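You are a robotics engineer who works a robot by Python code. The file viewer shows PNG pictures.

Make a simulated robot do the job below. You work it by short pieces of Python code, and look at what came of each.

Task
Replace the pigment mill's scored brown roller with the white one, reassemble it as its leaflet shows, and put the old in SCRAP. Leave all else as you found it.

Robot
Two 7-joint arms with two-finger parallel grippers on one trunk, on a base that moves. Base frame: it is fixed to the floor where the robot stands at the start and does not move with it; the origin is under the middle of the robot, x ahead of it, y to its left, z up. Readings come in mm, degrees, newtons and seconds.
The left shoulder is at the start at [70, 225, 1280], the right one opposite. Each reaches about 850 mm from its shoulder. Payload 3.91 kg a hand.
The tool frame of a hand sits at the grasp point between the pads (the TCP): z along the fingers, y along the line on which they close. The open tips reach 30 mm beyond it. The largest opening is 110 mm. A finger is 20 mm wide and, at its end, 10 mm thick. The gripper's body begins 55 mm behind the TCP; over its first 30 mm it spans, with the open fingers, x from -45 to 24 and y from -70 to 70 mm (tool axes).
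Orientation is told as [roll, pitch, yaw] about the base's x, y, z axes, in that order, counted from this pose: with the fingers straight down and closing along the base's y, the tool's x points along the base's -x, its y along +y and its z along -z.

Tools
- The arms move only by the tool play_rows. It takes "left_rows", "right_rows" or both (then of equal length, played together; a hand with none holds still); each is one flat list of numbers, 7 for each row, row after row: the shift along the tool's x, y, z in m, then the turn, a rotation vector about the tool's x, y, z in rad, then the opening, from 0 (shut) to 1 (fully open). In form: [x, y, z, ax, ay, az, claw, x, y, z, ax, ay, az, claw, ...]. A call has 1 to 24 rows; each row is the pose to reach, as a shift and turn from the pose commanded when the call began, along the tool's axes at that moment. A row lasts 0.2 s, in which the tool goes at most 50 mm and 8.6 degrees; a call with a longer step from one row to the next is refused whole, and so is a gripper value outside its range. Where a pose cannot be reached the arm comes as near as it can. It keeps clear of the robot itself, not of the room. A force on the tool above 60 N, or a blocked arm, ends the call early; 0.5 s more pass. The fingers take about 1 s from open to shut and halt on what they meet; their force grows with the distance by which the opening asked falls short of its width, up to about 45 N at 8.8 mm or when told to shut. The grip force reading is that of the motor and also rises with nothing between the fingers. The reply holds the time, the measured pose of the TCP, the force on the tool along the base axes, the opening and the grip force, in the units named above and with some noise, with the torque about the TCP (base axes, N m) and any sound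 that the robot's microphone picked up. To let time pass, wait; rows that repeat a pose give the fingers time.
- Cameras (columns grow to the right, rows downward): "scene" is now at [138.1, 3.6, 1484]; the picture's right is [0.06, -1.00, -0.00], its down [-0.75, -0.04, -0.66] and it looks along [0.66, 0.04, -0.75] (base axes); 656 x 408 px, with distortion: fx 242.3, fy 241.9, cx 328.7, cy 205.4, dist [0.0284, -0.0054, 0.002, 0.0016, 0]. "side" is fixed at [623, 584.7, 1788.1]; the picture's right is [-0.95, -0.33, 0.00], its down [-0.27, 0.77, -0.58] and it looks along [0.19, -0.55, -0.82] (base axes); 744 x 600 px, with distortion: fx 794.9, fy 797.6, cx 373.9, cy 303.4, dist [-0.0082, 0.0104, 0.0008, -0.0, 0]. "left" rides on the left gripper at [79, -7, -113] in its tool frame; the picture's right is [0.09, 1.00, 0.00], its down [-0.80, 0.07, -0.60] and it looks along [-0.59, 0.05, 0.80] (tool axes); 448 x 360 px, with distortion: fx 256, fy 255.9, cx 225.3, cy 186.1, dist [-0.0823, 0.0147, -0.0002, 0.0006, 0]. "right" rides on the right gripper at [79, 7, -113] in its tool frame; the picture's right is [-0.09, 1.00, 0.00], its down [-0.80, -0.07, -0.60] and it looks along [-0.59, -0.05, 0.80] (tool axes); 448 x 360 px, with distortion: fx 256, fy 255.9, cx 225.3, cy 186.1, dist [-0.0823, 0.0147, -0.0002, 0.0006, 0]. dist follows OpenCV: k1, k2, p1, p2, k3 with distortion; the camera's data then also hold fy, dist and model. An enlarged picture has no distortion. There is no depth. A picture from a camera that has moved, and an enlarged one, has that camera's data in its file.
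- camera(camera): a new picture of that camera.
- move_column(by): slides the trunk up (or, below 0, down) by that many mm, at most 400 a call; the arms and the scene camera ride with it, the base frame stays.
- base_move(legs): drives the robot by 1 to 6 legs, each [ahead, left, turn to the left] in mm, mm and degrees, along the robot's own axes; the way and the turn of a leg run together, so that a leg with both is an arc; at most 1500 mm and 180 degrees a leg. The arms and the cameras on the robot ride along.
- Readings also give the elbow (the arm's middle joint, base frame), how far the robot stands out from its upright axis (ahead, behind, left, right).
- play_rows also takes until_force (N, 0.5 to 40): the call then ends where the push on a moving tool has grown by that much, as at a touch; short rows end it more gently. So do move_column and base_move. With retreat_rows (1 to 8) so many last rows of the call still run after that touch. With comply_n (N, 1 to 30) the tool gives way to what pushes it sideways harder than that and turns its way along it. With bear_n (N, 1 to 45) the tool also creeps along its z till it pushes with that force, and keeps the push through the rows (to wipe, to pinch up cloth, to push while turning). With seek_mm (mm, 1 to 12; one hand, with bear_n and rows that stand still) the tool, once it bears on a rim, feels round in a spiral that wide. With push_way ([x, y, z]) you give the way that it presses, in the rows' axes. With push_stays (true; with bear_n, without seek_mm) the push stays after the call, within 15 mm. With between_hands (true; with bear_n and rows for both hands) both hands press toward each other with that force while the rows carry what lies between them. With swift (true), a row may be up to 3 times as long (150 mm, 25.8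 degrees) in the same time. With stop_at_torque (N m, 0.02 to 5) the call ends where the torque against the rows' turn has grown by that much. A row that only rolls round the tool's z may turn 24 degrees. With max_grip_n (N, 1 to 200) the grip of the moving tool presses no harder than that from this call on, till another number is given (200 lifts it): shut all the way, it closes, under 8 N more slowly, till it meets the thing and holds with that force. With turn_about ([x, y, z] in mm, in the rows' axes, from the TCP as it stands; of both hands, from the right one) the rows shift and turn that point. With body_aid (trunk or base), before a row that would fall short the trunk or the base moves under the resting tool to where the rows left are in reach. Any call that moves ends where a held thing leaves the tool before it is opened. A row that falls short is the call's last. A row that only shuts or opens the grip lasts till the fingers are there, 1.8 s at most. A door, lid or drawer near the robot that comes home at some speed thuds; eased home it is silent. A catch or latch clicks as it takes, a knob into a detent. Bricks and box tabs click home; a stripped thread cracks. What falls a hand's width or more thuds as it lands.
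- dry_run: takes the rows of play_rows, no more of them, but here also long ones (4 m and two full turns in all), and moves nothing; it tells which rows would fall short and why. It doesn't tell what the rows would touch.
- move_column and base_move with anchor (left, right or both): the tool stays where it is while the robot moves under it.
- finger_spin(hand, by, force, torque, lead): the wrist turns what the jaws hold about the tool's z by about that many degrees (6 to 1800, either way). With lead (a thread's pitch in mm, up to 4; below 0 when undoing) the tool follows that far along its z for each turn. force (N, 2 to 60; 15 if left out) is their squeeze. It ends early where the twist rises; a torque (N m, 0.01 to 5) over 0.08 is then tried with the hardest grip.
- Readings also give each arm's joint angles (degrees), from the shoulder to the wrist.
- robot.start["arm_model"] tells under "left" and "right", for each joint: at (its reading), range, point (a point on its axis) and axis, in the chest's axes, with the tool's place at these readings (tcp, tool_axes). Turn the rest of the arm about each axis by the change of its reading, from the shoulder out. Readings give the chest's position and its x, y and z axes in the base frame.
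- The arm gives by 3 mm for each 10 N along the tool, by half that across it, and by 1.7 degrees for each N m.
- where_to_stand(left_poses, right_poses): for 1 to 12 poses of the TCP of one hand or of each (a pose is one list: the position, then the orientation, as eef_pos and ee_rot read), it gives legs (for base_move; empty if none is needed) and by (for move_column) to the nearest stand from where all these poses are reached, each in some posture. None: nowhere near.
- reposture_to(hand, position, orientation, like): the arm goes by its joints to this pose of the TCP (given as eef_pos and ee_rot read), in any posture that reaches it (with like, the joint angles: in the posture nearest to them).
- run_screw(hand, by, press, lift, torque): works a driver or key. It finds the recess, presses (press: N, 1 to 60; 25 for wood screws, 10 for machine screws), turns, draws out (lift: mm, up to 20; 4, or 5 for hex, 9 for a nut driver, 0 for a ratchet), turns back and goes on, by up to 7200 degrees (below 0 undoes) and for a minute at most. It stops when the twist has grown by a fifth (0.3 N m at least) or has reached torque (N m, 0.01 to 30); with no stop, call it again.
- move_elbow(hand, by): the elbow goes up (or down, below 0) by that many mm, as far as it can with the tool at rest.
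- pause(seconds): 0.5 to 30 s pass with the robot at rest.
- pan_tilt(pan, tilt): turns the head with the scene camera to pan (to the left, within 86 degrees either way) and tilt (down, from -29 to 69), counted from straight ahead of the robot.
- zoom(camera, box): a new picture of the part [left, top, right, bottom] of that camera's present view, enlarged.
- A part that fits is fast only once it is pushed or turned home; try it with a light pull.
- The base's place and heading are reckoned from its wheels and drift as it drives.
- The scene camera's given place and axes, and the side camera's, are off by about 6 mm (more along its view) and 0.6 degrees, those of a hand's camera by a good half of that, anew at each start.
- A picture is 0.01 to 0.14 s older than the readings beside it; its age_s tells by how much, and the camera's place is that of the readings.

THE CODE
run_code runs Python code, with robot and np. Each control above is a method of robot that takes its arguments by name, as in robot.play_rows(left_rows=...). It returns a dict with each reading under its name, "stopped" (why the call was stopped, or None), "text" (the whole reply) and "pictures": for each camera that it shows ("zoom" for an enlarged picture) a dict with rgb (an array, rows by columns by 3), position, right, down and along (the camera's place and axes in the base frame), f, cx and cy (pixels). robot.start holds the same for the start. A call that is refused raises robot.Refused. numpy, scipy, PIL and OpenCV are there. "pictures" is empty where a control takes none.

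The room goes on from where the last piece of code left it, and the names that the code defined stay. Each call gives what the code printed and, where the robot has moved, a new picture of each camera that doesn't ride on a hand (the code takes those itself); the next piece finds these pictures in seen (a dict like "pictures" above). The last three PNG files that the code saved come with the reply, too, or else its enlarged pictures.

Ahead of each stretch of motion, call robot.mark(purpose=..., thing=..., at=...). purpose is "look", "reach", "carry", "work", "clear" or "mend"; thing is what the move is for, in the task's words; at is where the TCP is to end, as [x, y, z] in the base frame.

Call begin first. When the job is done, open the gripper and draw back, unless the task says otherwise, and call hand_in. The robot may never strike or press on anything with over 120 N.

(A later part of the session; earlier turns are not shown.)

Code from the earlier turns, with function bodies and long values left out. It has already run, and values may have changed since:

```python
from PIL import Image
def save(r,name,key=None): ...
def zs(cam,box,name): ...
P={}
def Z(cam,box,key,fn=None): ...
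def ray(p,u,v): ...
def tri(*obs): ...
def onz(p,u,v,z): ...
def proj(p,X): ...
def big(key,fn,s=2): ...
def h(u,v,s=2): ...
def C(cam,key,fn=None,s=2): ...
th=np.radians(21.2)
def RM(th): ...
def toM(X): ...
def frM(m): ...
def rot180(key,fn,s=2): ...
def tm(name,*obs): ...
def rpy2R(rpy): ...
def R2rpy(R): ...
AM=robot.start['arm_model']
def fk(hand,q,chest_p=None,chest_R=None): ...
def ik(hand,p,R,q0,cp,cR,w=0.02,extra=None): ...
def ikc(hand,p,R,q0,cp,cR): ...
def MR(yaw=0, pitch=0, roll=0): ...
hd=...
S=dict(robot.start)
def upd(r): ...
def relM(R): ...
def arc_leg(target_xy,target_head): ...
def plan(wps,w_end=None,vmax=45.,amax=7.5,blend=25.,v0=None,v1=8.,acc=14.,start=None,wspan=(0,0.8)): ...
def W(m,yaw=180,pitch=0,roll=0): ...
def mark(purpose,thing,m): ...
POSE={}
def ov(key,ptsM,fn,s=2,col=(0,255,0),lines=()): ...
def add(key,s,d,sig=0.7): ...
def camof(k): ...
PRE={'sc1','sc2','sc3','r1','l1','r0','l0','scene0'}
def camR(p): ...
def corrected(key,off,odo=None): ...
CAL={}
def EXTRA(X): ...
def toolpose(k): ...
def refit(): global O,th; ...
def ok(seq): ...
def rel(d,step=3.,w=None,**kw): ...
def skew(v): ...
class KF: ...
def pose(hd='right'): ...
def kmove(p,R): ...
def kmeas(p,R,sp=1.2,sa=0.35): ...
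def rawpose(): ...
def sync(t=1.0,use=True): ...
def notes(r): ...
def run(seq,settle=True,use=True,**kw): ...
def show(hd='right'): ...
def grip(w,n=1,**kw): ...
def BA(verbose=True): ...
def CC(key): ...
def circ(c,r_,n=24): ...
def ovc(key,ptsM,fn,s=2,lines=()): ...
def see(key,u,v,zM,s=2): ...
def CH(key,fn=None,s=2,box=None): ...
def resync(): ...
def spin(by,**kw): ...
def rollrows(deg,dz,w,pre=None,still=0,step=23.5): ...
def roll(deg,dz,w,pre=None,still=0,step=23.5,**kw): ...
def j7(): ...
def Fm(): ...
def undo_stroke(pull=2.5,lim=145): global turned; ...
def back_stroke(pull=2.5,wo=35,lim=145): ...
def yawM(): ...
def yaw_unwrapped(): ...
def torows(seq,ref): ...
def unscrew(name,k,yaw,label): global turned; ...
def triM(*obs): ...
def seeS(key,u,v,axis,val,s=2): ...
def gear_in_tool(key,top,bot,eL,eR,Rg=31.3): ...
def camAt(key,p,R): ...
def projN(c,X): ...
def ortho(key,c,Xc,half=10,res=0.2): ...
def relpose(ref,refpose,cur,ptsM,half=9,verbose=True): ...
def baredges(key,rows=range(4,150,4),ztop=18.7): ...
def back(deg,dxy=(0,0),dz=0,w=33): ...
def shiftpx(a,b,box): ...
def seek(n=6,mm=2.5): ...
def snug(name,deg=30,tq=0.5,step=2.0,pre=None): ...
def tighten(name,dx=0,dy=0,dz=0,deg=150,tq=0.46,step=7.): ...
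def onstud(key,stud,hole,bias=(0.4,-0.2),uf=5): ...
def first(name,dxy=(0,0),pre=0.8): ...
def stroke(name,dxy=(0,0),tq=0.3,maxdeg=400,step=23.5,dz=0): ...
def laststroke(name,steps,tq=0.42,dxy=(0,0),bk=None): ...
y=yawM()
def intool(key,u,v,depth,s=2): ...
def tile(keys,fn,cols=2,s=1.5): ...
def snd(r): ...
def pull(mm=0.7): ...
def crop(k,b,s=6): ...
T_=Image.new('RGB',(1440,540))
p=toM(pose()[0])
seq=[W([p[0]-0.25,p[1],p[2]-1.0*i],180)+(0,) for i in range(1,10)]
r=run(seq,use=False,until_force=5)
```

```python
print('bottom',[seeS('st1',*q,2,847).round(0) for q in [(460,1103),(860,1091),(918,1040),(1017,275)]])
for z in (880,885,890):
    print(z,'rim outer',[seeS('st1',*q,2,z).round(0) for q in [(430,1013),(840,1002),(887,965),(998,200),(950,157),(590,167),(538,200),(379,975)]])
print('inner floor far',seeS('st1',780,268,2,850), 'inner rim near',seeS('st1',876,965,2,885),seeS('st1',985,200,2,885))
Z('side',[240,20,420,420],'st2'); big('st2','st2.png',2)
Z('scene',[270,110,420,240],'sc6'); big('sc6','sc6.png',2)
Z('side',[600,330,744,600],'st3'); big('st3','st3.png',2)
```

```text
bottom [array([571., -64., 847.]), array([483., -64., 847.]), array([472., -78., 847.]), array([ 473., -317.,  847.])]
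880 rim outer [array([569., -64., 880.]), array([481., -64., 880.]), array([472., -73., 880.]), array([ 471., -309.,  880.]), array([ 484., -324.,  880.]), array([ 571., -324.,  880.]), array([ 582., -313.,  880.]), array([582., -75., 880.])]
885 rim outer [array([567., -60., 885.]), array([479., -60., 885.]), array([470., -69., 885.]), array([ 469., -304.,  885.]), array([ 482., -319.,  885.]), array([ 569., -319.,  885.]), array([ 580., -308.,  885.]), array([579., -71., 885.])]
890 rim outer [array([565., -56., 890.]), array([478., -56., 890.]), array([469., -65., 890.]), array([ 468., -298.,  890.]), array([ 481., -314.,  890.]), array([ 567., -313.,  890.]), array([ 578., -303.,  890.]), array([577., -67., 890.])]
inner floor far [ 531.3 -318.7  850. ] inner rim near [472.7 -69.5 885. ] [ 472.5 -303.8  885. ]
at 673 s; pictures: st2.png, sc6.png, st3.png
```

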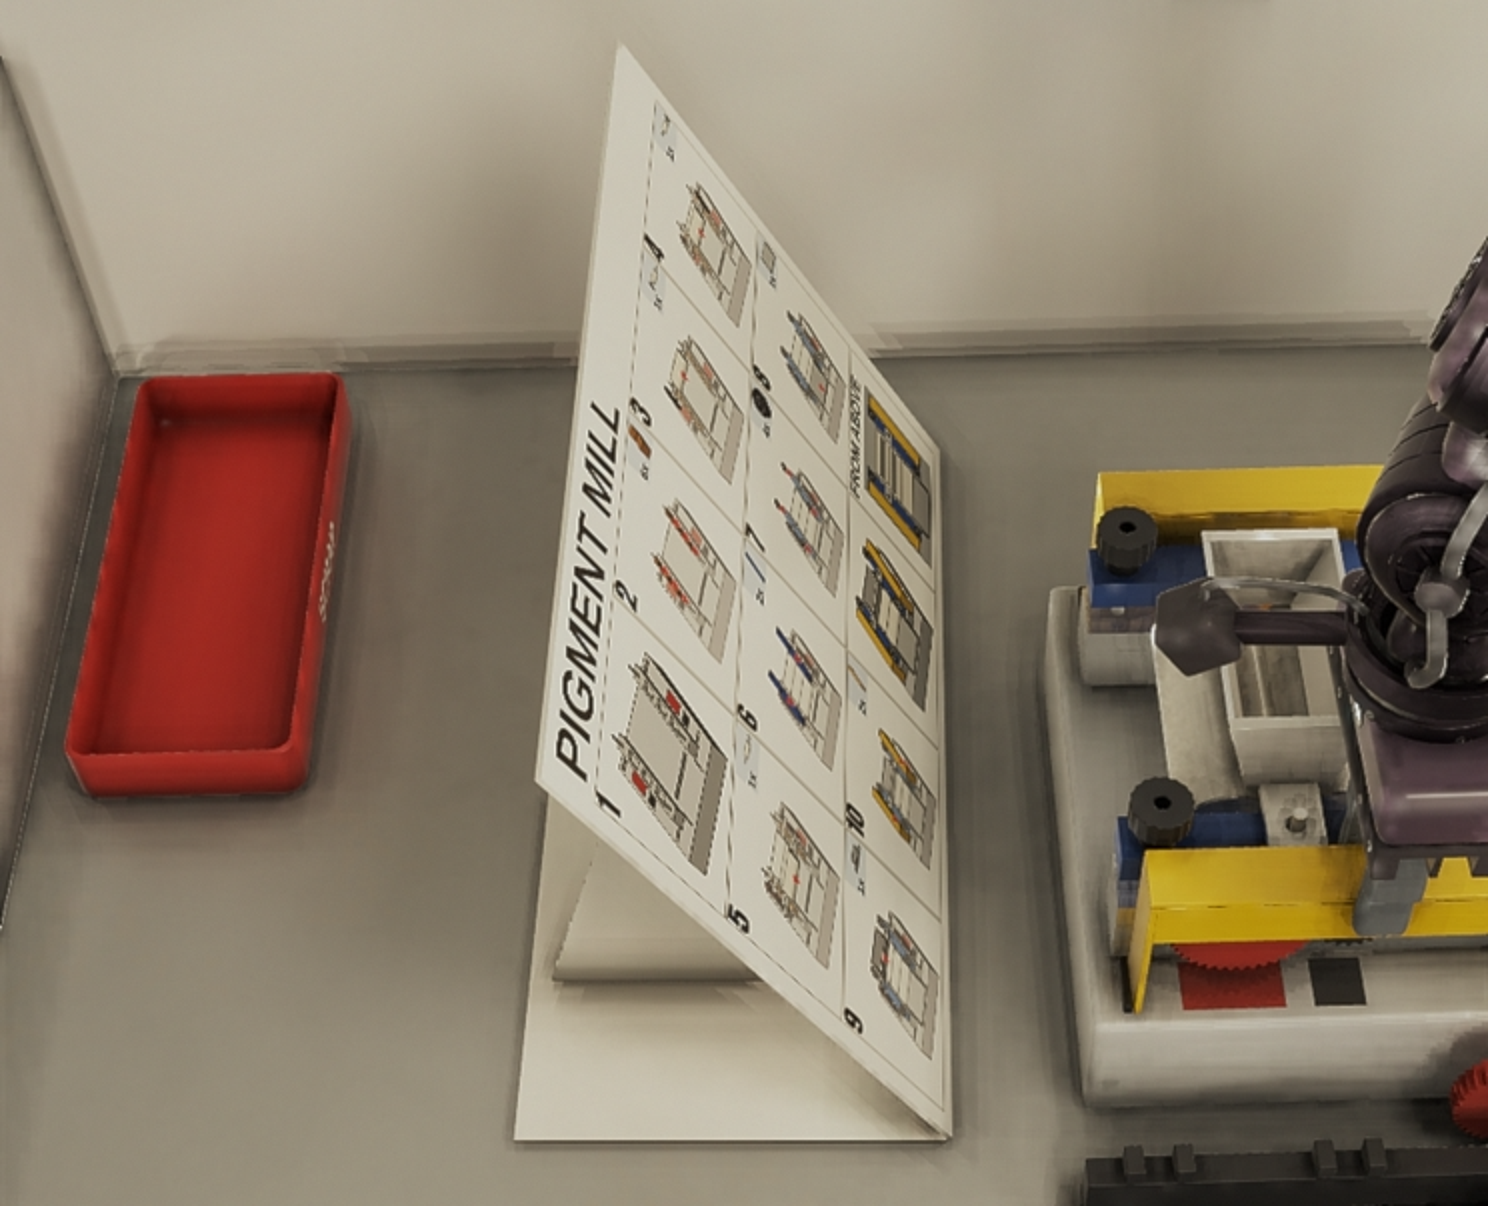

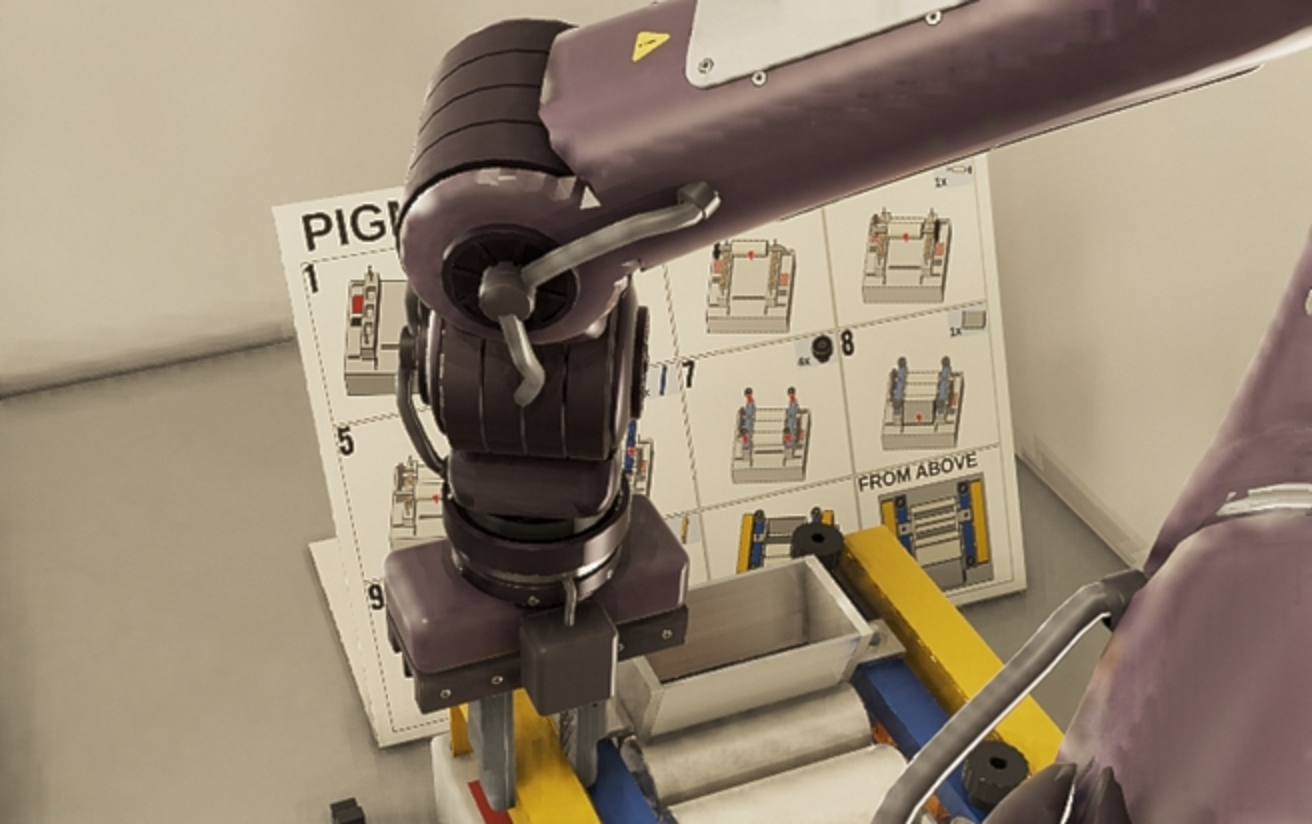

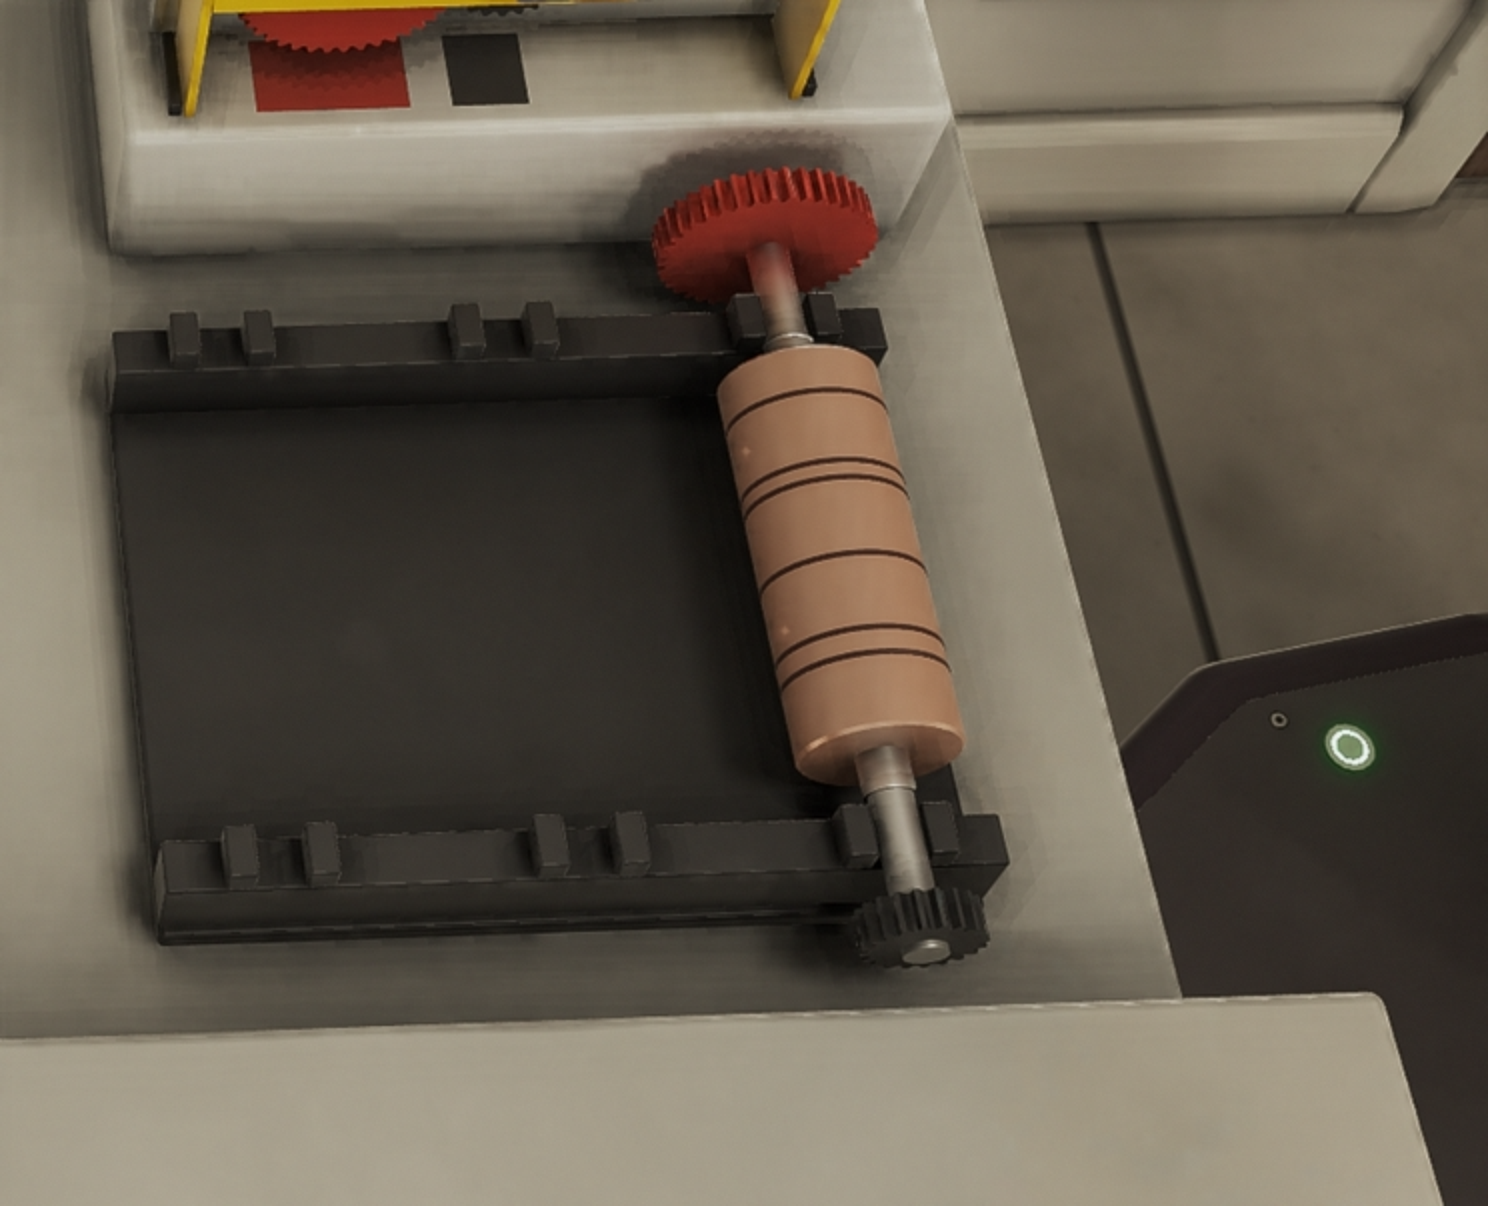

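```python
print('TL',triM(('st2',537,781,2),('sc6',273,207,2)),triM(('st2',537,781,2),('scL',222,160,2)))
print('TR',triM(('st2',621,44,2),('scL',1021,38,2)))
print('BL',seeS('st2',951,1139,2,848),'BR',seeS('st2',940,450,2,848),'plate',seeS('st2',514,1139,2,849))
L_=triM(('st3',1351,746,2),('n1z',601,495,2)); print('LED',L_)
x,y,hd=S['robot x, y, heading']; print(x,y,hd,toM([x,y,0]),hd-np.degrees(th))
def toRob(m): return RM(np.radians(hd)).T@(frM(m)-np.array([x,y,0]))
zb=L_[0][2]; print(toRob(L_[0]))
for k,pp in (('n19',[(162,322),(178,362),(215,400),(262,426),(300,430),(385,400),(412,368),(421,318)]),('n1',[(264,300),(268,350),(292,392),(510,365),(516,310)]),('n28',[(143,305),(160,345),(195,380),(228,400)])):
    for q in pp:
        r_=toRob(see(k,*q,zb)); print(k,q,r_[:2].round(),round(np.hypot(*r_[:2])))
for q in [(1122,750),(1200,665),(1480,613)]:
    for z in (zb,zb-60):
        r_=toRob(seeS('st3',*q,2,z)); print('side',q,round(z),r_[:2].round(),round(np.hypot(*r_[:2])))
print('skirting',seeS('st3',990,224,2,0),seeS('st3',1350,212,2,0),seeS('st3',1430,207,2,0))
print('cart front',seeS('st3',960,130,2,847),seeS('st3',1180,995,2,847),seeS('sg1',1322,260,2,847))
```

```text
Traceback (most recent call last):
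  File "code152", line 2, in <module>
    print('TL',triM(('st2',537,781,2),('sc6',273,207,2)),triM(('st2',537,781,2),('scL',222,160,2)))
               ~~~~^^^^^^^^^^^^^^^^^^^^^^^^^^^^^^^^^^^^^
  File "code54", line 9, in triM
    o=[(CC(k),*h(u,v,s)) if camof(k)=='right' else (corrected(k,CAL[camof(k)],CAL['odo'] if (k in PRE or camof(k)=='side') else None),*h(u,v,s)) for k,u,v,s in obs]
                                                                ~~~^^^^^^^^^^
KeyError: None
at 673 s; pictures: none, as the robot has not moved
```

```python
_camof0=camof
def camof(k):
    if k in POSE: return 'right'
    if k.startswith('sc'): return 'scene'
    if k[:2] in ('st','sn','sg','sh','sd'): return 'side'
    return _camof0(k)
print('TL',triM(('st2',537,781,2),('sc6',273,207,2)),triM(('st2',537,781,2),('scL',222,160,2)))
print('TR',triM(('st2',621,44,2),('scL',1021,38,2)))
print('BL',seeS('st2',951,1139,2,848),'BR',seeS('st2',940,450,2,848),'plate',seeS('st2',514,1139,2,849))
L_=triM(('st3',1351,746,2),('n1z',601,495,2)); print('LED',L_)
x,y,hd=S['robot x, y, heading']; print(x,y,hd,toM([x,y,0]),hd-np.degrees(th))
def toRob(m): return RM(np.radians(hd)).T@(frM(m)-np.array([x,y,0]))
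zb=L_[0][2]; print(toRob(L_[0]))
for k,pp in (('n19',[(162,322),(178,362),(215,400),(262,426),(300,430),(385,400),(412,368),(421,318)]),('n1',[(264,300),(268,350),(292,392),(510,365),(516,310)]),('n28',[(143,305),(160,345),(195,380),(228,400)])):
    for q in pp:
        r_=toRob(see(k,*q,zb)); print(k,q,r_[:2].round(),round(np.hypot(*r_[:2])))
for q in [(1122,750),(1200,665),(1480,613)]:
    for z in (zb,zb-60):
        r_=toRob(seeS('st3',*q,2,z)); print('side',q,round(z),r_[:2].round(),round(np.hypot(*r_[:2])))
print('skirting',seeS('st3',990,224,2,0),seeS('st3',1350,212,2,0),seeS('st3',1430,207,2,0))
print('cart front',seeS('st3',960,130,2,847),seeS('st3',1180,995,2,847),seeS('sg1',1322,260,2,847))
```

```text
TL (array([ 316.9,  132.6, 1111.1]), [1.6, 1.6]) (array([ 316.8,  132.9, 1111.6]), [1.6, 1.6])
TR (array([ 300.1, -287.6, 1110.8]), [1.3, 1.3])
BL [165.7 138.8 848. ] BR [ 151.2 -285.3  848. ] plate [358.8 132.8 849. ]
LED (array([-497.2,   61.5,  256. ]), [3.0, 3.0])
46.3 -57.5 59.3 [-554.4  255.4    0. ] 39.40129717126
[ -78.9 -186.1  256. ]
n19 (162, 322) [209. 148.] 256
n19 (178, 362) [138. 213.] 254
n19 (215, 400) [ 30. 248.] 250
n19 (262, 426) [-85. 237.] 252
n19 (300, 430) [-153.  184.] 240
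n19 (385, 400) [-229.  -21.] 230
n19 (412, 368) [-212. -124.] 246
n19 (421, 318) [-144. -222.] 265
n1 (264, 300) [222. 119.] 252
n1 (268, 350) [153. 210.] 260
n1 (292, 392) [ 56. 266.] 271
n1 (510, 365) [-215. -111.] 242
n1 (516, 310) [-126. -203.] 239
n28 (143, 305) [171. 183.] 250
n28 (160, 345) [ 89. 234.] 251
n28 (195, 380) [-15. 246.] 246
n28 (228, 400) [-96. 228.] 247
side (1122, 750) 256 [   3. -254.] 254
side (1122, 750) 196 [ -30. -257.] 258
side (1200, 665) 256 [ -57. -255.] 261
side (1200, 665) 196 [ -92. -258.] 274
side (1480, 613) 256 [-174. -186.] 255
side (1480, 613) 196 [-214. -186.] 283
skirting [-493.  -353.5    0. ] [-701.3 -354.3    0. ] [-748.1 -356.     0. ]
cart front [-159.1   89.3  847. ] [-158.7  356.3  847. ] [-155.9 -358.4  847. ]
at 673 s; pictures: none, as the robot has not moved
```

```python
def tile2(keys,fn,cols=2,W_=720,H_=480):
    rows=(len(keys)+cols-1)//cols; T_=Image.new('RGB',(W_*cols,H_*rows))
    for i,k in enumerate(keys):
        im=Image.fromarray(P[k]['rgb']); s=min(W_/im.width,H_/im.height); T_.paste(im.resize((int(im.width*s),int(im.height*s)),Image.BICUBIC),((i%cols)*W_,(i//cols)*H_))
    T_.save(fn)
tile2(['scene0','r0','r1','r2'],'a.png'); tile2(['sc2','sc3','sc4','l1'],'b.png')
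P['lnow']=robot.camera(camera='left')['pictures']['left']; big('lnow','c.png',2)
```

```text
at 673 s; pictures: a.png, b.png, c.png
```

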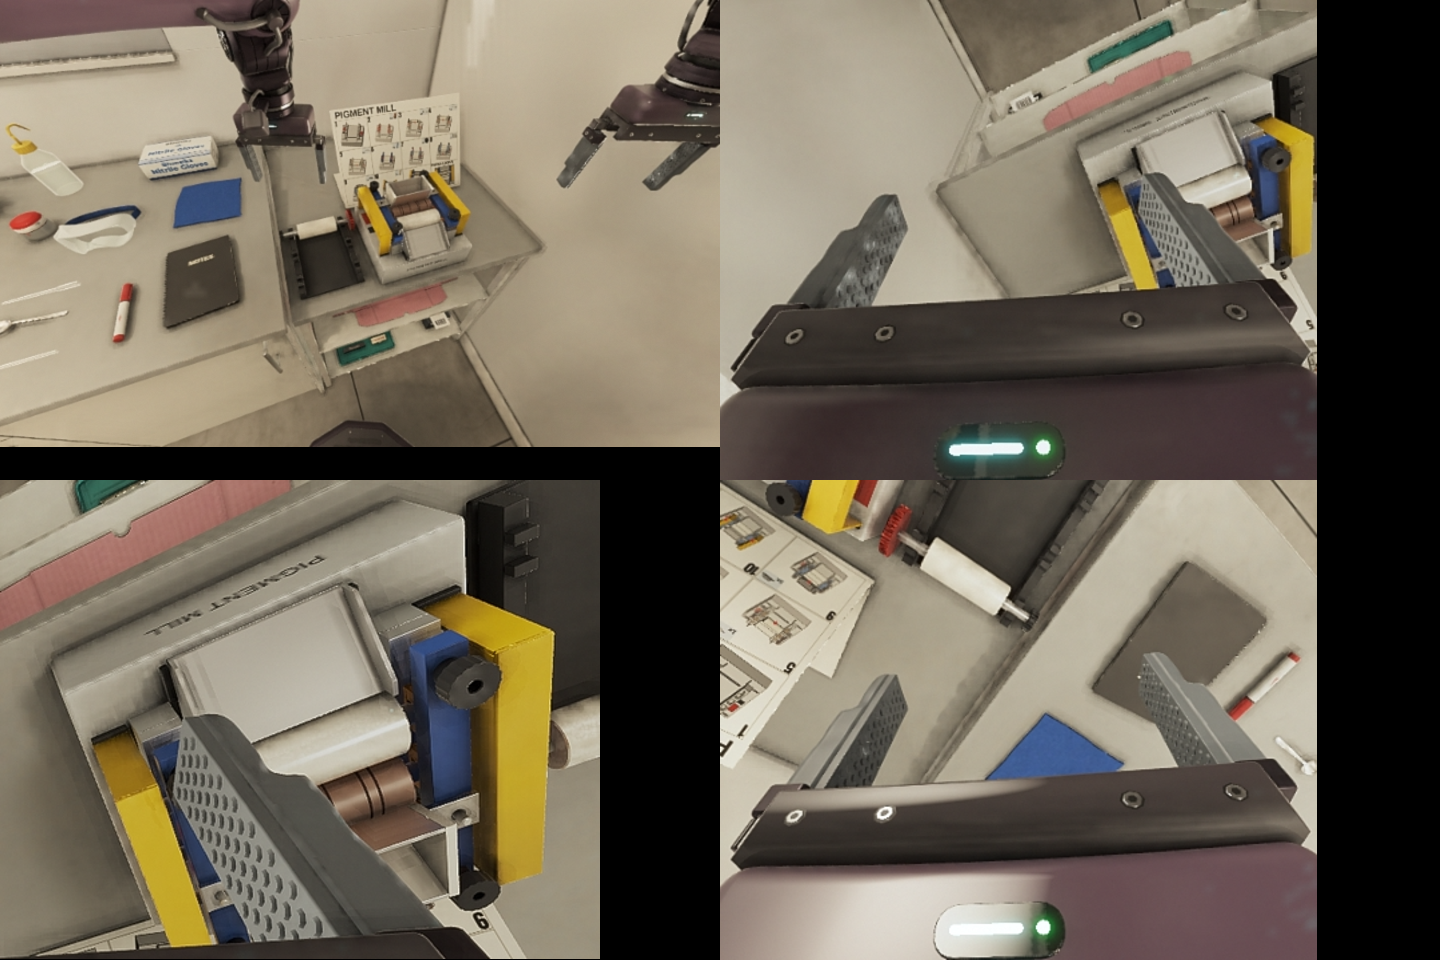

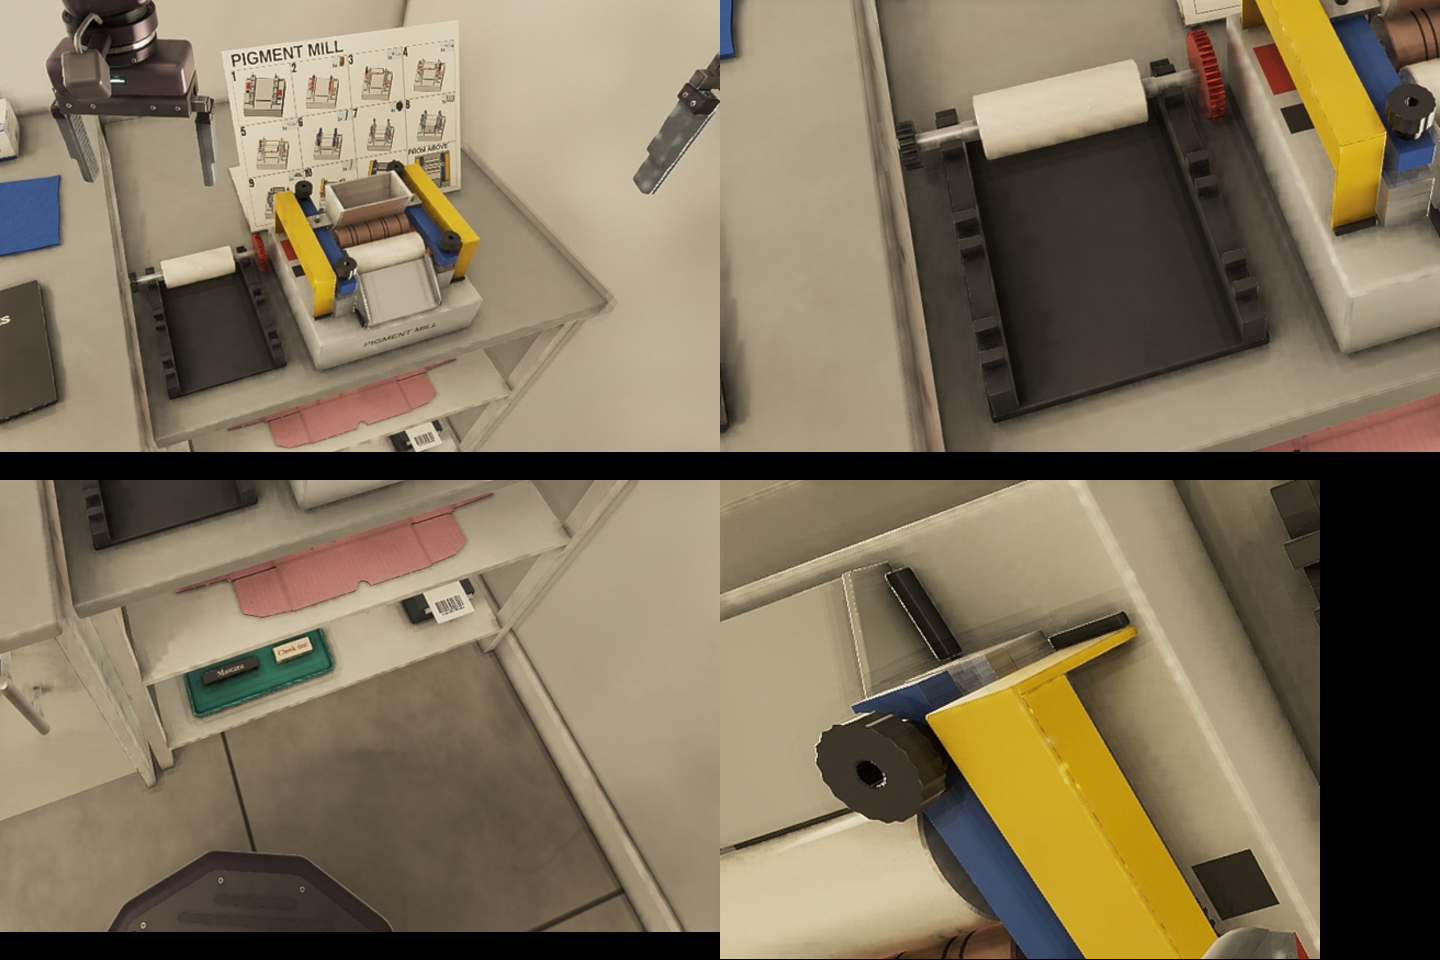

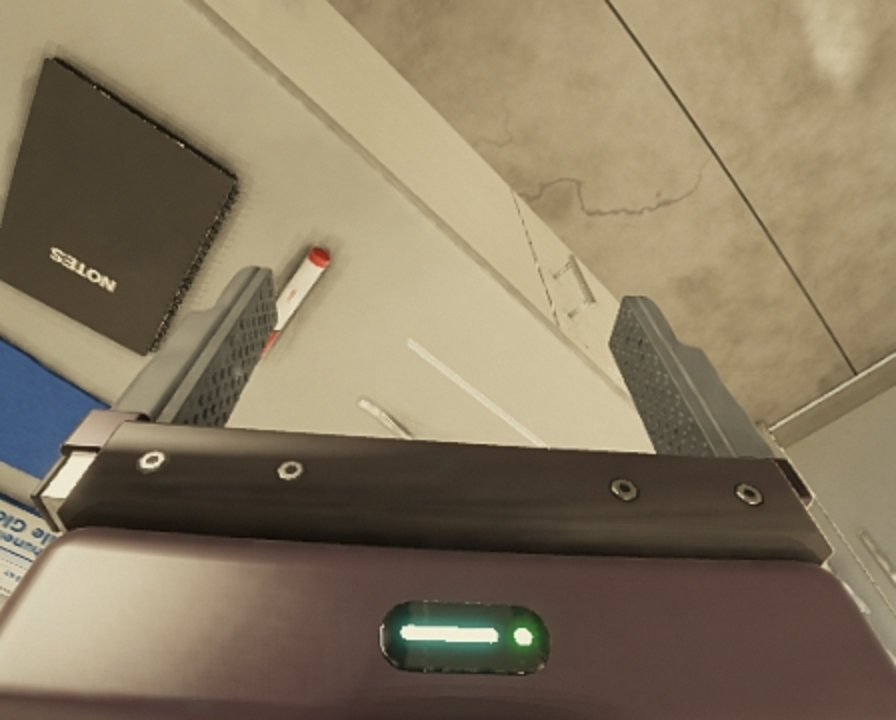

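```python
print(P['sc4']['rgb'].shape, 'sc4' in PRE)
sc=min(720/P['sc4']['rgb'].shape[1],480/P['sc4']['rgb'].shape[0])
def seeC(key,u,v,axis,val,s):
    c,d=ray(corrected(key,CAL['scene'],CAL['odo'] if key in PRE else None),*h(u,v,s)); c=toM(c); d=RM(th).T@d; return c+d*(val-c[axis])/d[axis]
print('feet',seeC('sc4',169,288,2,0,sc),seeC('sc4',490,172,2,0,sc),'bench',seeC('sc4',152,306,2,0,sc),'skirt',seeC('sc4',655,451,2,0,sc),seeC('sc4',500,172,2,0,sc))
for u_ in (-130,-140,-150): print(u_,'shelf',seeC('sc4',171,268,0,u_,sc),seeC('sc4',495,152,0,u_,sc),'top corner',seeC('sc4',75,128,0,u_-20,sc))
print(S['chest position'],S['chest axes'],S['trunk travel left (down, up)'],S['stands out'])
cp=np.array(S['chest position']); cR=np.array(S['chest axes']).T
t,Rt,pts,ax=fk('right',S['right_joint angles'],cp,cR); print([toM(p_).round() for p_ in pts],toM(t))
```

```text
(412, 656, 3) False
feet [-145.2  349.7    0. ] [-135.1 -340.5    0. ] bench [-164.5  386.4    0. ] skirt [-612.9 -371.7    0. ] [-141.2 -360.5    0. ]
-130 shelf [-130.   335.8   74.6] [-130.  -317.2  123.8] top corner [-150.   369.5  822. ]
-140 shelf [-140.   334.   119.8] [-140.  -297.9  167.5] top corner [-160.   366.5  844.6]
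-150 shelf [-150.   332.3  165.1] [-150.  -278.6  211.2] top corner [-170.   363.5  867.2]
[49.4, -55.0, 1289.6] [[0.5124, 0.8587, -0.0039], [-0.8587, 0.5124, 0.0019], [0.0036, 0.0024, 1.0]] [-785.0, 155.0] [577.0, 265.0, 415.0, 572.0]
[array([-403.,  178., 1290.]), array([-358.,  124., 1290.]), array([-312.,   58., 1329.]), array([-185.,  -87., 1415.]), array([ -24.,  109., 1284.]), array([  -8.,  101., 1211.]), array([  -8.,  101., 1156.])] [  -7.9  102.1 1020.7]
at 673 s; pictures: none, as the robot has not moved
```

```python
from scipy.optimize import minimize
EA=np.array([316.8,133,1111.]); EB=np.array([300.1,-288,1111.]); FA=np.array([165.7,139,848.]); FB=np.array([151,-285,848.])
LP=np.array([ (EA+(EB-EA)*s)*(1-t_)+(FA+(FB-FA)*s)*t_ for s in np.linspace(0,1,85) for t_ in (0,.02,.05,.1,.2,.3,.45,.6)])
def segd(a,b,X):
    d=b-a; t=np.clip((X-a)@d/(d@d),0,1); return np.linalg.norm(X-a-t[:,None]*d,axis=1).min()
def chestM(u0,v0,psi,cz):
    R=RM(np.radians(psi)); return np.array([u0,v0,cz])+R@np.array([4.,0,0]),R
def clear(pts,t,Rt):
    z=Rt[:,2]; y=Rt[:,1]; x=Rt[:,0]
    return np.array([segd(pts[1],pts[3],LP)-55,segd(pts[3],pts[4],LP)-42,segd(pts[4],pts[5],LP)-48,segd(pts[5],t-110*z,LP)-45,segd(t-85*z-45*y-10*x,t-85*z+45*y-10*x,LP)-45,segd(t-115*z,t-120*z+80*x,LP)-28])
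RG=np.array(AM['right']['range'])
def solve(u0,side,ut=508,off=21,marg=12,seed=0,jm=8,q4min=10):
    rs=np.random.RandomState(seed)
    def ev(x):
        cp,cR=chestM(u0,x[7]*5,x[8],x[9]*5); t,Rt,pts,_=fk('right',x[:7],cp,cR); return t,Rt,pts,t+off*Rt[:,2]
    def eq(x):
        t,Rt,pts,c=ev(x); return np.r_[(c[0]-ut)/10,(c[1]+193)/10,Rt[0,0]*50,Rt[2,0]*50]
    def iq(x):
        t,Rt,pts,c=ev(x); return np.r_[(clear(pts,t,Rt)-marg)/10,side*Rt[1,0],-Rt[2,2]-0.5]
    x0=np.r_[rs.uniform(-60,165),rs.uniform(60,120),rs.uniform(-140,140),30,0,0,rs.uniform(-150,150),-10,65,260]
    b=[(RG[i,0]+jm,RG[i,1]-jm) for i in range(7)]+[(-15,30),(20,110),(200,288)]; b[3]=(q4min,130)
    r=minimize(lambda x:ev(x)[3][2]/10,x0,bounds=b,constraints=[{'type':'eq','fun':eq},{'type':'ineq','fun':iq}],method='SLSQP',options={'maxiter':150})
    t,Rt,pts,c=ev(r.x)
    good=np.abs(eq(r.x)).max()<0.05 and iq(r.x).min()>-0.05
    return good,c[2],r.x,t,Rt,pts
import time as _t
t0=_t.time(); out=[]
for side in (1,-1):
    for sd_ in range(8):
        g,z,x,t,Rt,pts=solve(-422,side,seed=sd_)
        if g: out.append((z,side,x,t,Rt,pts))
out.sort(key=lambda o:o[0])
for z,side,x,t,Rt,pts in out[:10]:
    print(round(z),side,'q',x[:7].round(),'v0',round(x[7]*5),'psi',round(x[8]),'cz',round(x[9]*5),'tilt',round(np.degrees(np.arcsin(Rt[0,2]))),'elb',pts[3].round(),'j5',pts[4].round(),'j6',pts[5].round(),clear(pts,t,Rt).round())
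print(_t.time()-t0)
```

```text
506 1 q [ 162.  118.  139.   16.    9.    3. -131.] v0 -75 psi 78 cz 1000 tilt 53 elb [  57. -136.  849.] j5 [ 278. -191.  676.] j6 [ 340. -193.  633.] [135. 138. 236. 299. 375. 376.]
895 -1 q [ 50.  75. -61.  10. -53.   7.   2.] v0 -75 psi 66 cz 1255 tilt 26 elb [ 103. -151. 1203.] j5 [ 382. -183. 1152.] j6 [ 415. -193. 1085.] [166.  12.  40.  69. 126. 142.]
895 -1 q [ 51.  75. -62.  10. -53.   7.   2.] v0 -75 psi 66 cz 1253 tilt 26 elb [ 103. -151. 1202.] j5 [ 383. -184. 1152.] j6 [ 416. -193. 1085.] [166.  12.  40.  70. 126. 142.]
896 -1 q [ 44.  81. -61.  18. -52.  11.   9.] v0 -75 psi 67 cz 1243 tilt 26 elb [ 102. -164. 1203.] j5 [ 383. -179. 1152.] j6 [ 417. -193. 1086.] [167.  12.  40.  70. 126. 142.]
898 -1 q [ 29.  86. -55.  22. -50.  17.  16.] v0 -75 psi 70 cz 1233 tilt 25 elb [ 102. -165. 1206.] j5 [ 382. -172. 1151.] j6 [ 418. -193. 1088.] [169.  12.  39.  71. 125. 142.]
906 1 q [ 162.   87.  139.   31.  -28.   34. -133.] v0 -75 psi 72 cz 1243 tilt 23 elb [ 103. -154. 1243.] j5 [ 371. -164. 1144.] j6 [ 424. -193. 1100.] [186.  12.  26.  76. 123. 135.]
906 -1 q [162.  87. 139.  31. -28.  34.  47.] v0 -75 psi 72 cz 1243 tilt 23 elb [ 103. -155. 1243.] j5 [ 371. -164. 1144.] j6 [ 424. -193. 1100.] [186.  12.  26.  76. 122. 141.]
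906 1 q [ -23.   84. -139.   10.   55.    5.  -28.] v0 -75 psi 81 cz 1228 tilt 28 elb [  99. -117. 1193.] j5 [ 370. -198. 1157.] j6 [ 408. -193. 1092.] [166.  12.  32.  61. 120. 128.]
87.45157432556152
at 673 s; pictures: none, as the robot has not moved
```

```python
print('roller ends',seeS('st3',925,950,2,887),seeS('st3',770,243,2,887))
mark('clear','left yellow guard',[-4.7,104,1060])
grip(40)
p=toM(pose()[0])
seq=plan([W([p[0],p[1],1064],180),W([-60,225,1040],112),W([-79,245,990],90),W([-79,245,950],90)],w_end=62,vmax=42,amax=8.2,blend=[16,30,12],wspan=(0.25,0.75))
print(len(seq))
if ok(seq):
    mark('reach','scored brown roller',[-79,245,908])
    run(seq); show(); CH('o1','o1.png',2); Z('side',[425,165,625,390],'sg12'); big('sg12','sg12.png',2)
```

```text
roller ends [-81.3 355.3 887. ] [-80.5 149.1 887. ]
meanF [ 0.9  0.3 -1.6]
16
t 677.5 cmd [-78.8 245.  949.9] [-0.   0.1 90. ] raw [-78.2 245.7 950.3] [-0.1  0.3 90. ] cam [-78.1 244.5 949.7] 
   F [-0.9  0.8 -0.2] Tq [-0.03, 0.0, 0.02] w 62.3 g 0.0 q [-47. 123.  20. 125. -52.   1.  93.] elb [ -97.   19. 1392.]
at 677 s; pictures: scene, side, o1.png, sg12.png
```

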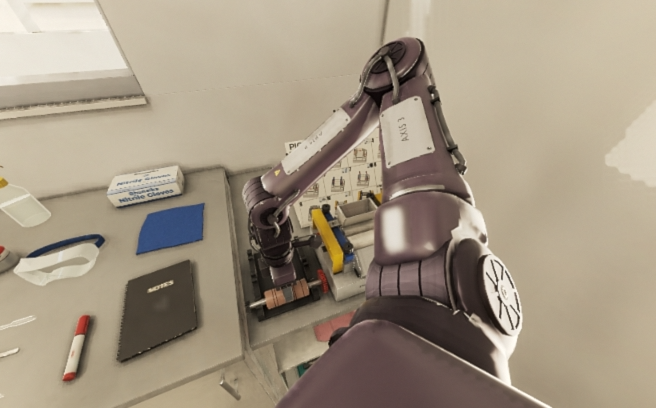

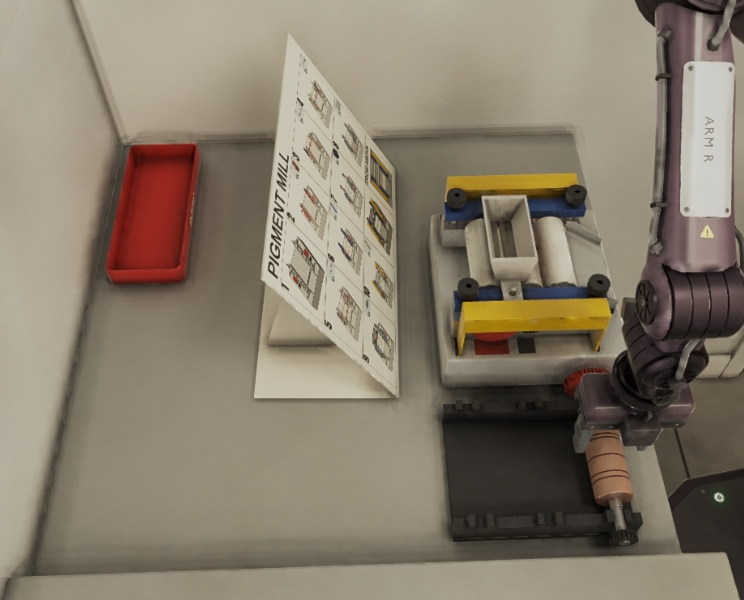

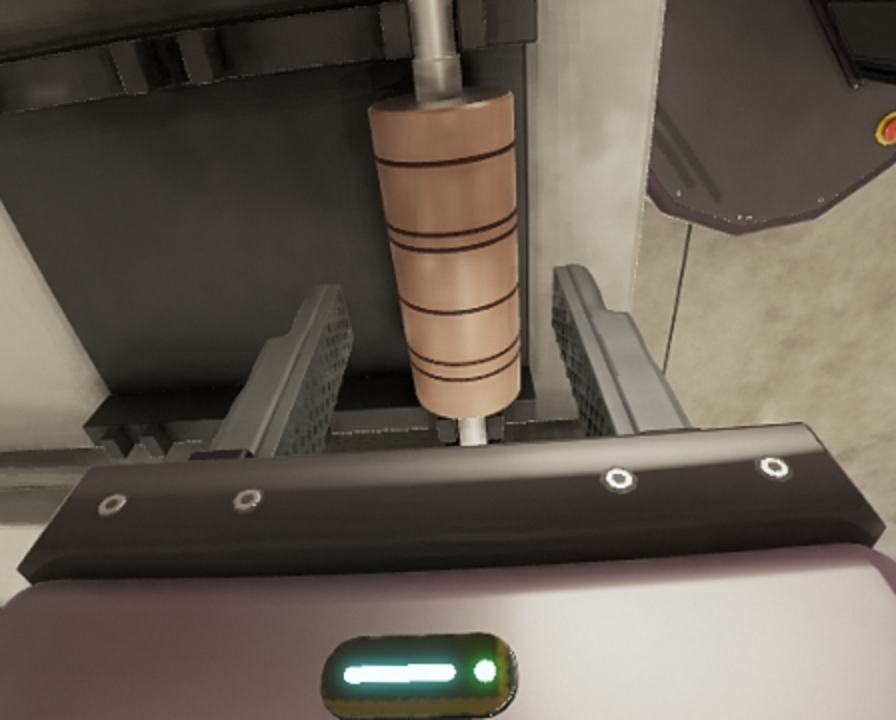

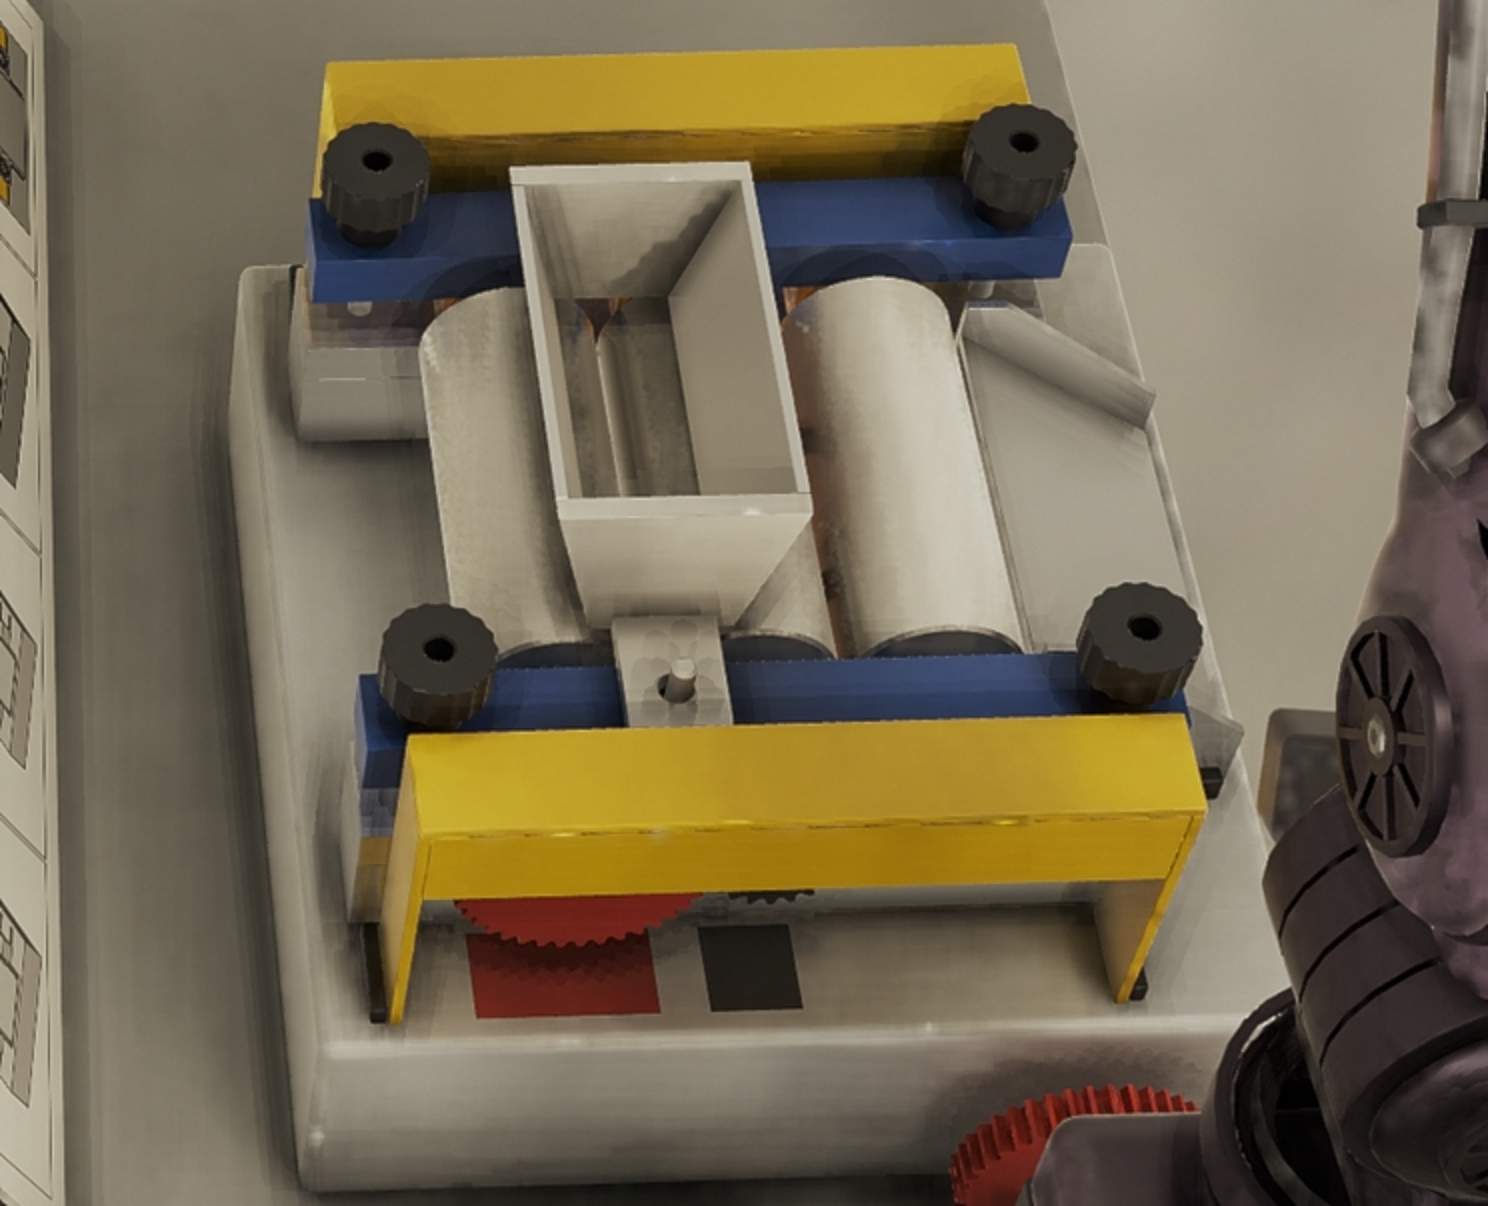

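```python
for z in (885,887,889):
    e=[see('o1',*q,z) for q in [(369,112),(514,98),(415,395),(522,390)]]
    print(z,np.round(e,1).tolist(),'w',np.linalg.norm(e[0]-e[1]).round(1),np.linalg.norm(e[2]-e[3]).round(1))
print('top ends',see('o1',441,109,909),see('o1',468,418,909))
print(triM(('o1',459,313,2),('st3',848,550,2)))
```

```text
885 [[-58.3, 192.8, 885.0], [-103.1, 192.9, 885.0], [-57.8, 305.7, 885.0], [-104.1, 307.0, 885.0]] w 44.8 46.2
887 [[-58.6, 192.5, 887.0], [-102.9, 192.6, 887.0], [-58.2, 304.1, 887.0], [-103.9, 305.4, 887.0]] w 44.3 45.7
889 [[-58.9, 192.2, 889.0], [-102.7, 192.3, 889.0], [-58.5, 302.5, 889.0], [-103.7, 303.7, 889.0]] w 43.8 45.2
top ends [-81.4 190.5 909. ] [-80.8 299.7 909. ]
(array([-79.1, 253.6, 905.3]), [1.3, 1.3])
at 677 s; pictures: none, as the robot has not moved
```

```python
seq=plan([W([-81,243,930],90),W([-81,243,907.5],90)],vmax=14,v1=5,blend=6)
r=run(seq,until_force=6); print(r['stopped'])
if not r['stopped']:
    grip(0); show(); CH('o2',None,2)
    if 38<S['right_width']<47:
        mark('carry','scored brown roller',[501,-197,915])
        seq=plan([W([-81,243,945],90),W([-60,243,1010],90)],vmax=28,v0=5,acc=8,blend=15)
        if ok(seq):
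            run(seq); show(); CH('o3',None,2); tile(['o2','o3'],'a.png')
```

```text
None
meanF [-0.2  0.7  0. ]
t 680.9 cmd [-81.  243.3 907.8] [-0. -0. 90.] raw [-82.1 244.4 908.2] [ 0.  -0.3 90.1] cam [-80.9 244.1 907.8] 
   F [-0.2  1.6 -0.3] Tq [-0.04, -0.02, -0.02] w 43.0 g 44.8 q [-56. 124.  20. 121. -46.  -3.  92.] elb [ -87.   34. 1374.]
t 682.7 cmd [ -60.  243. 1010.] [ 0.  0. 90.] raw [ -60.2  243.4 1010. ] [ 0.1 -0.3 90.1] cam [ -59.2  243.7 1009.8] 
   F [-0.1  0.6 -8.2] Tq [0.05, 0.01, -0.01] w 43.0 g 44.9 q [-33. 120.  18. 126. -61.  10.  90.] elb [-118.  -13. 1407.]
at 683 s; pictures: scene, side, a.png
```

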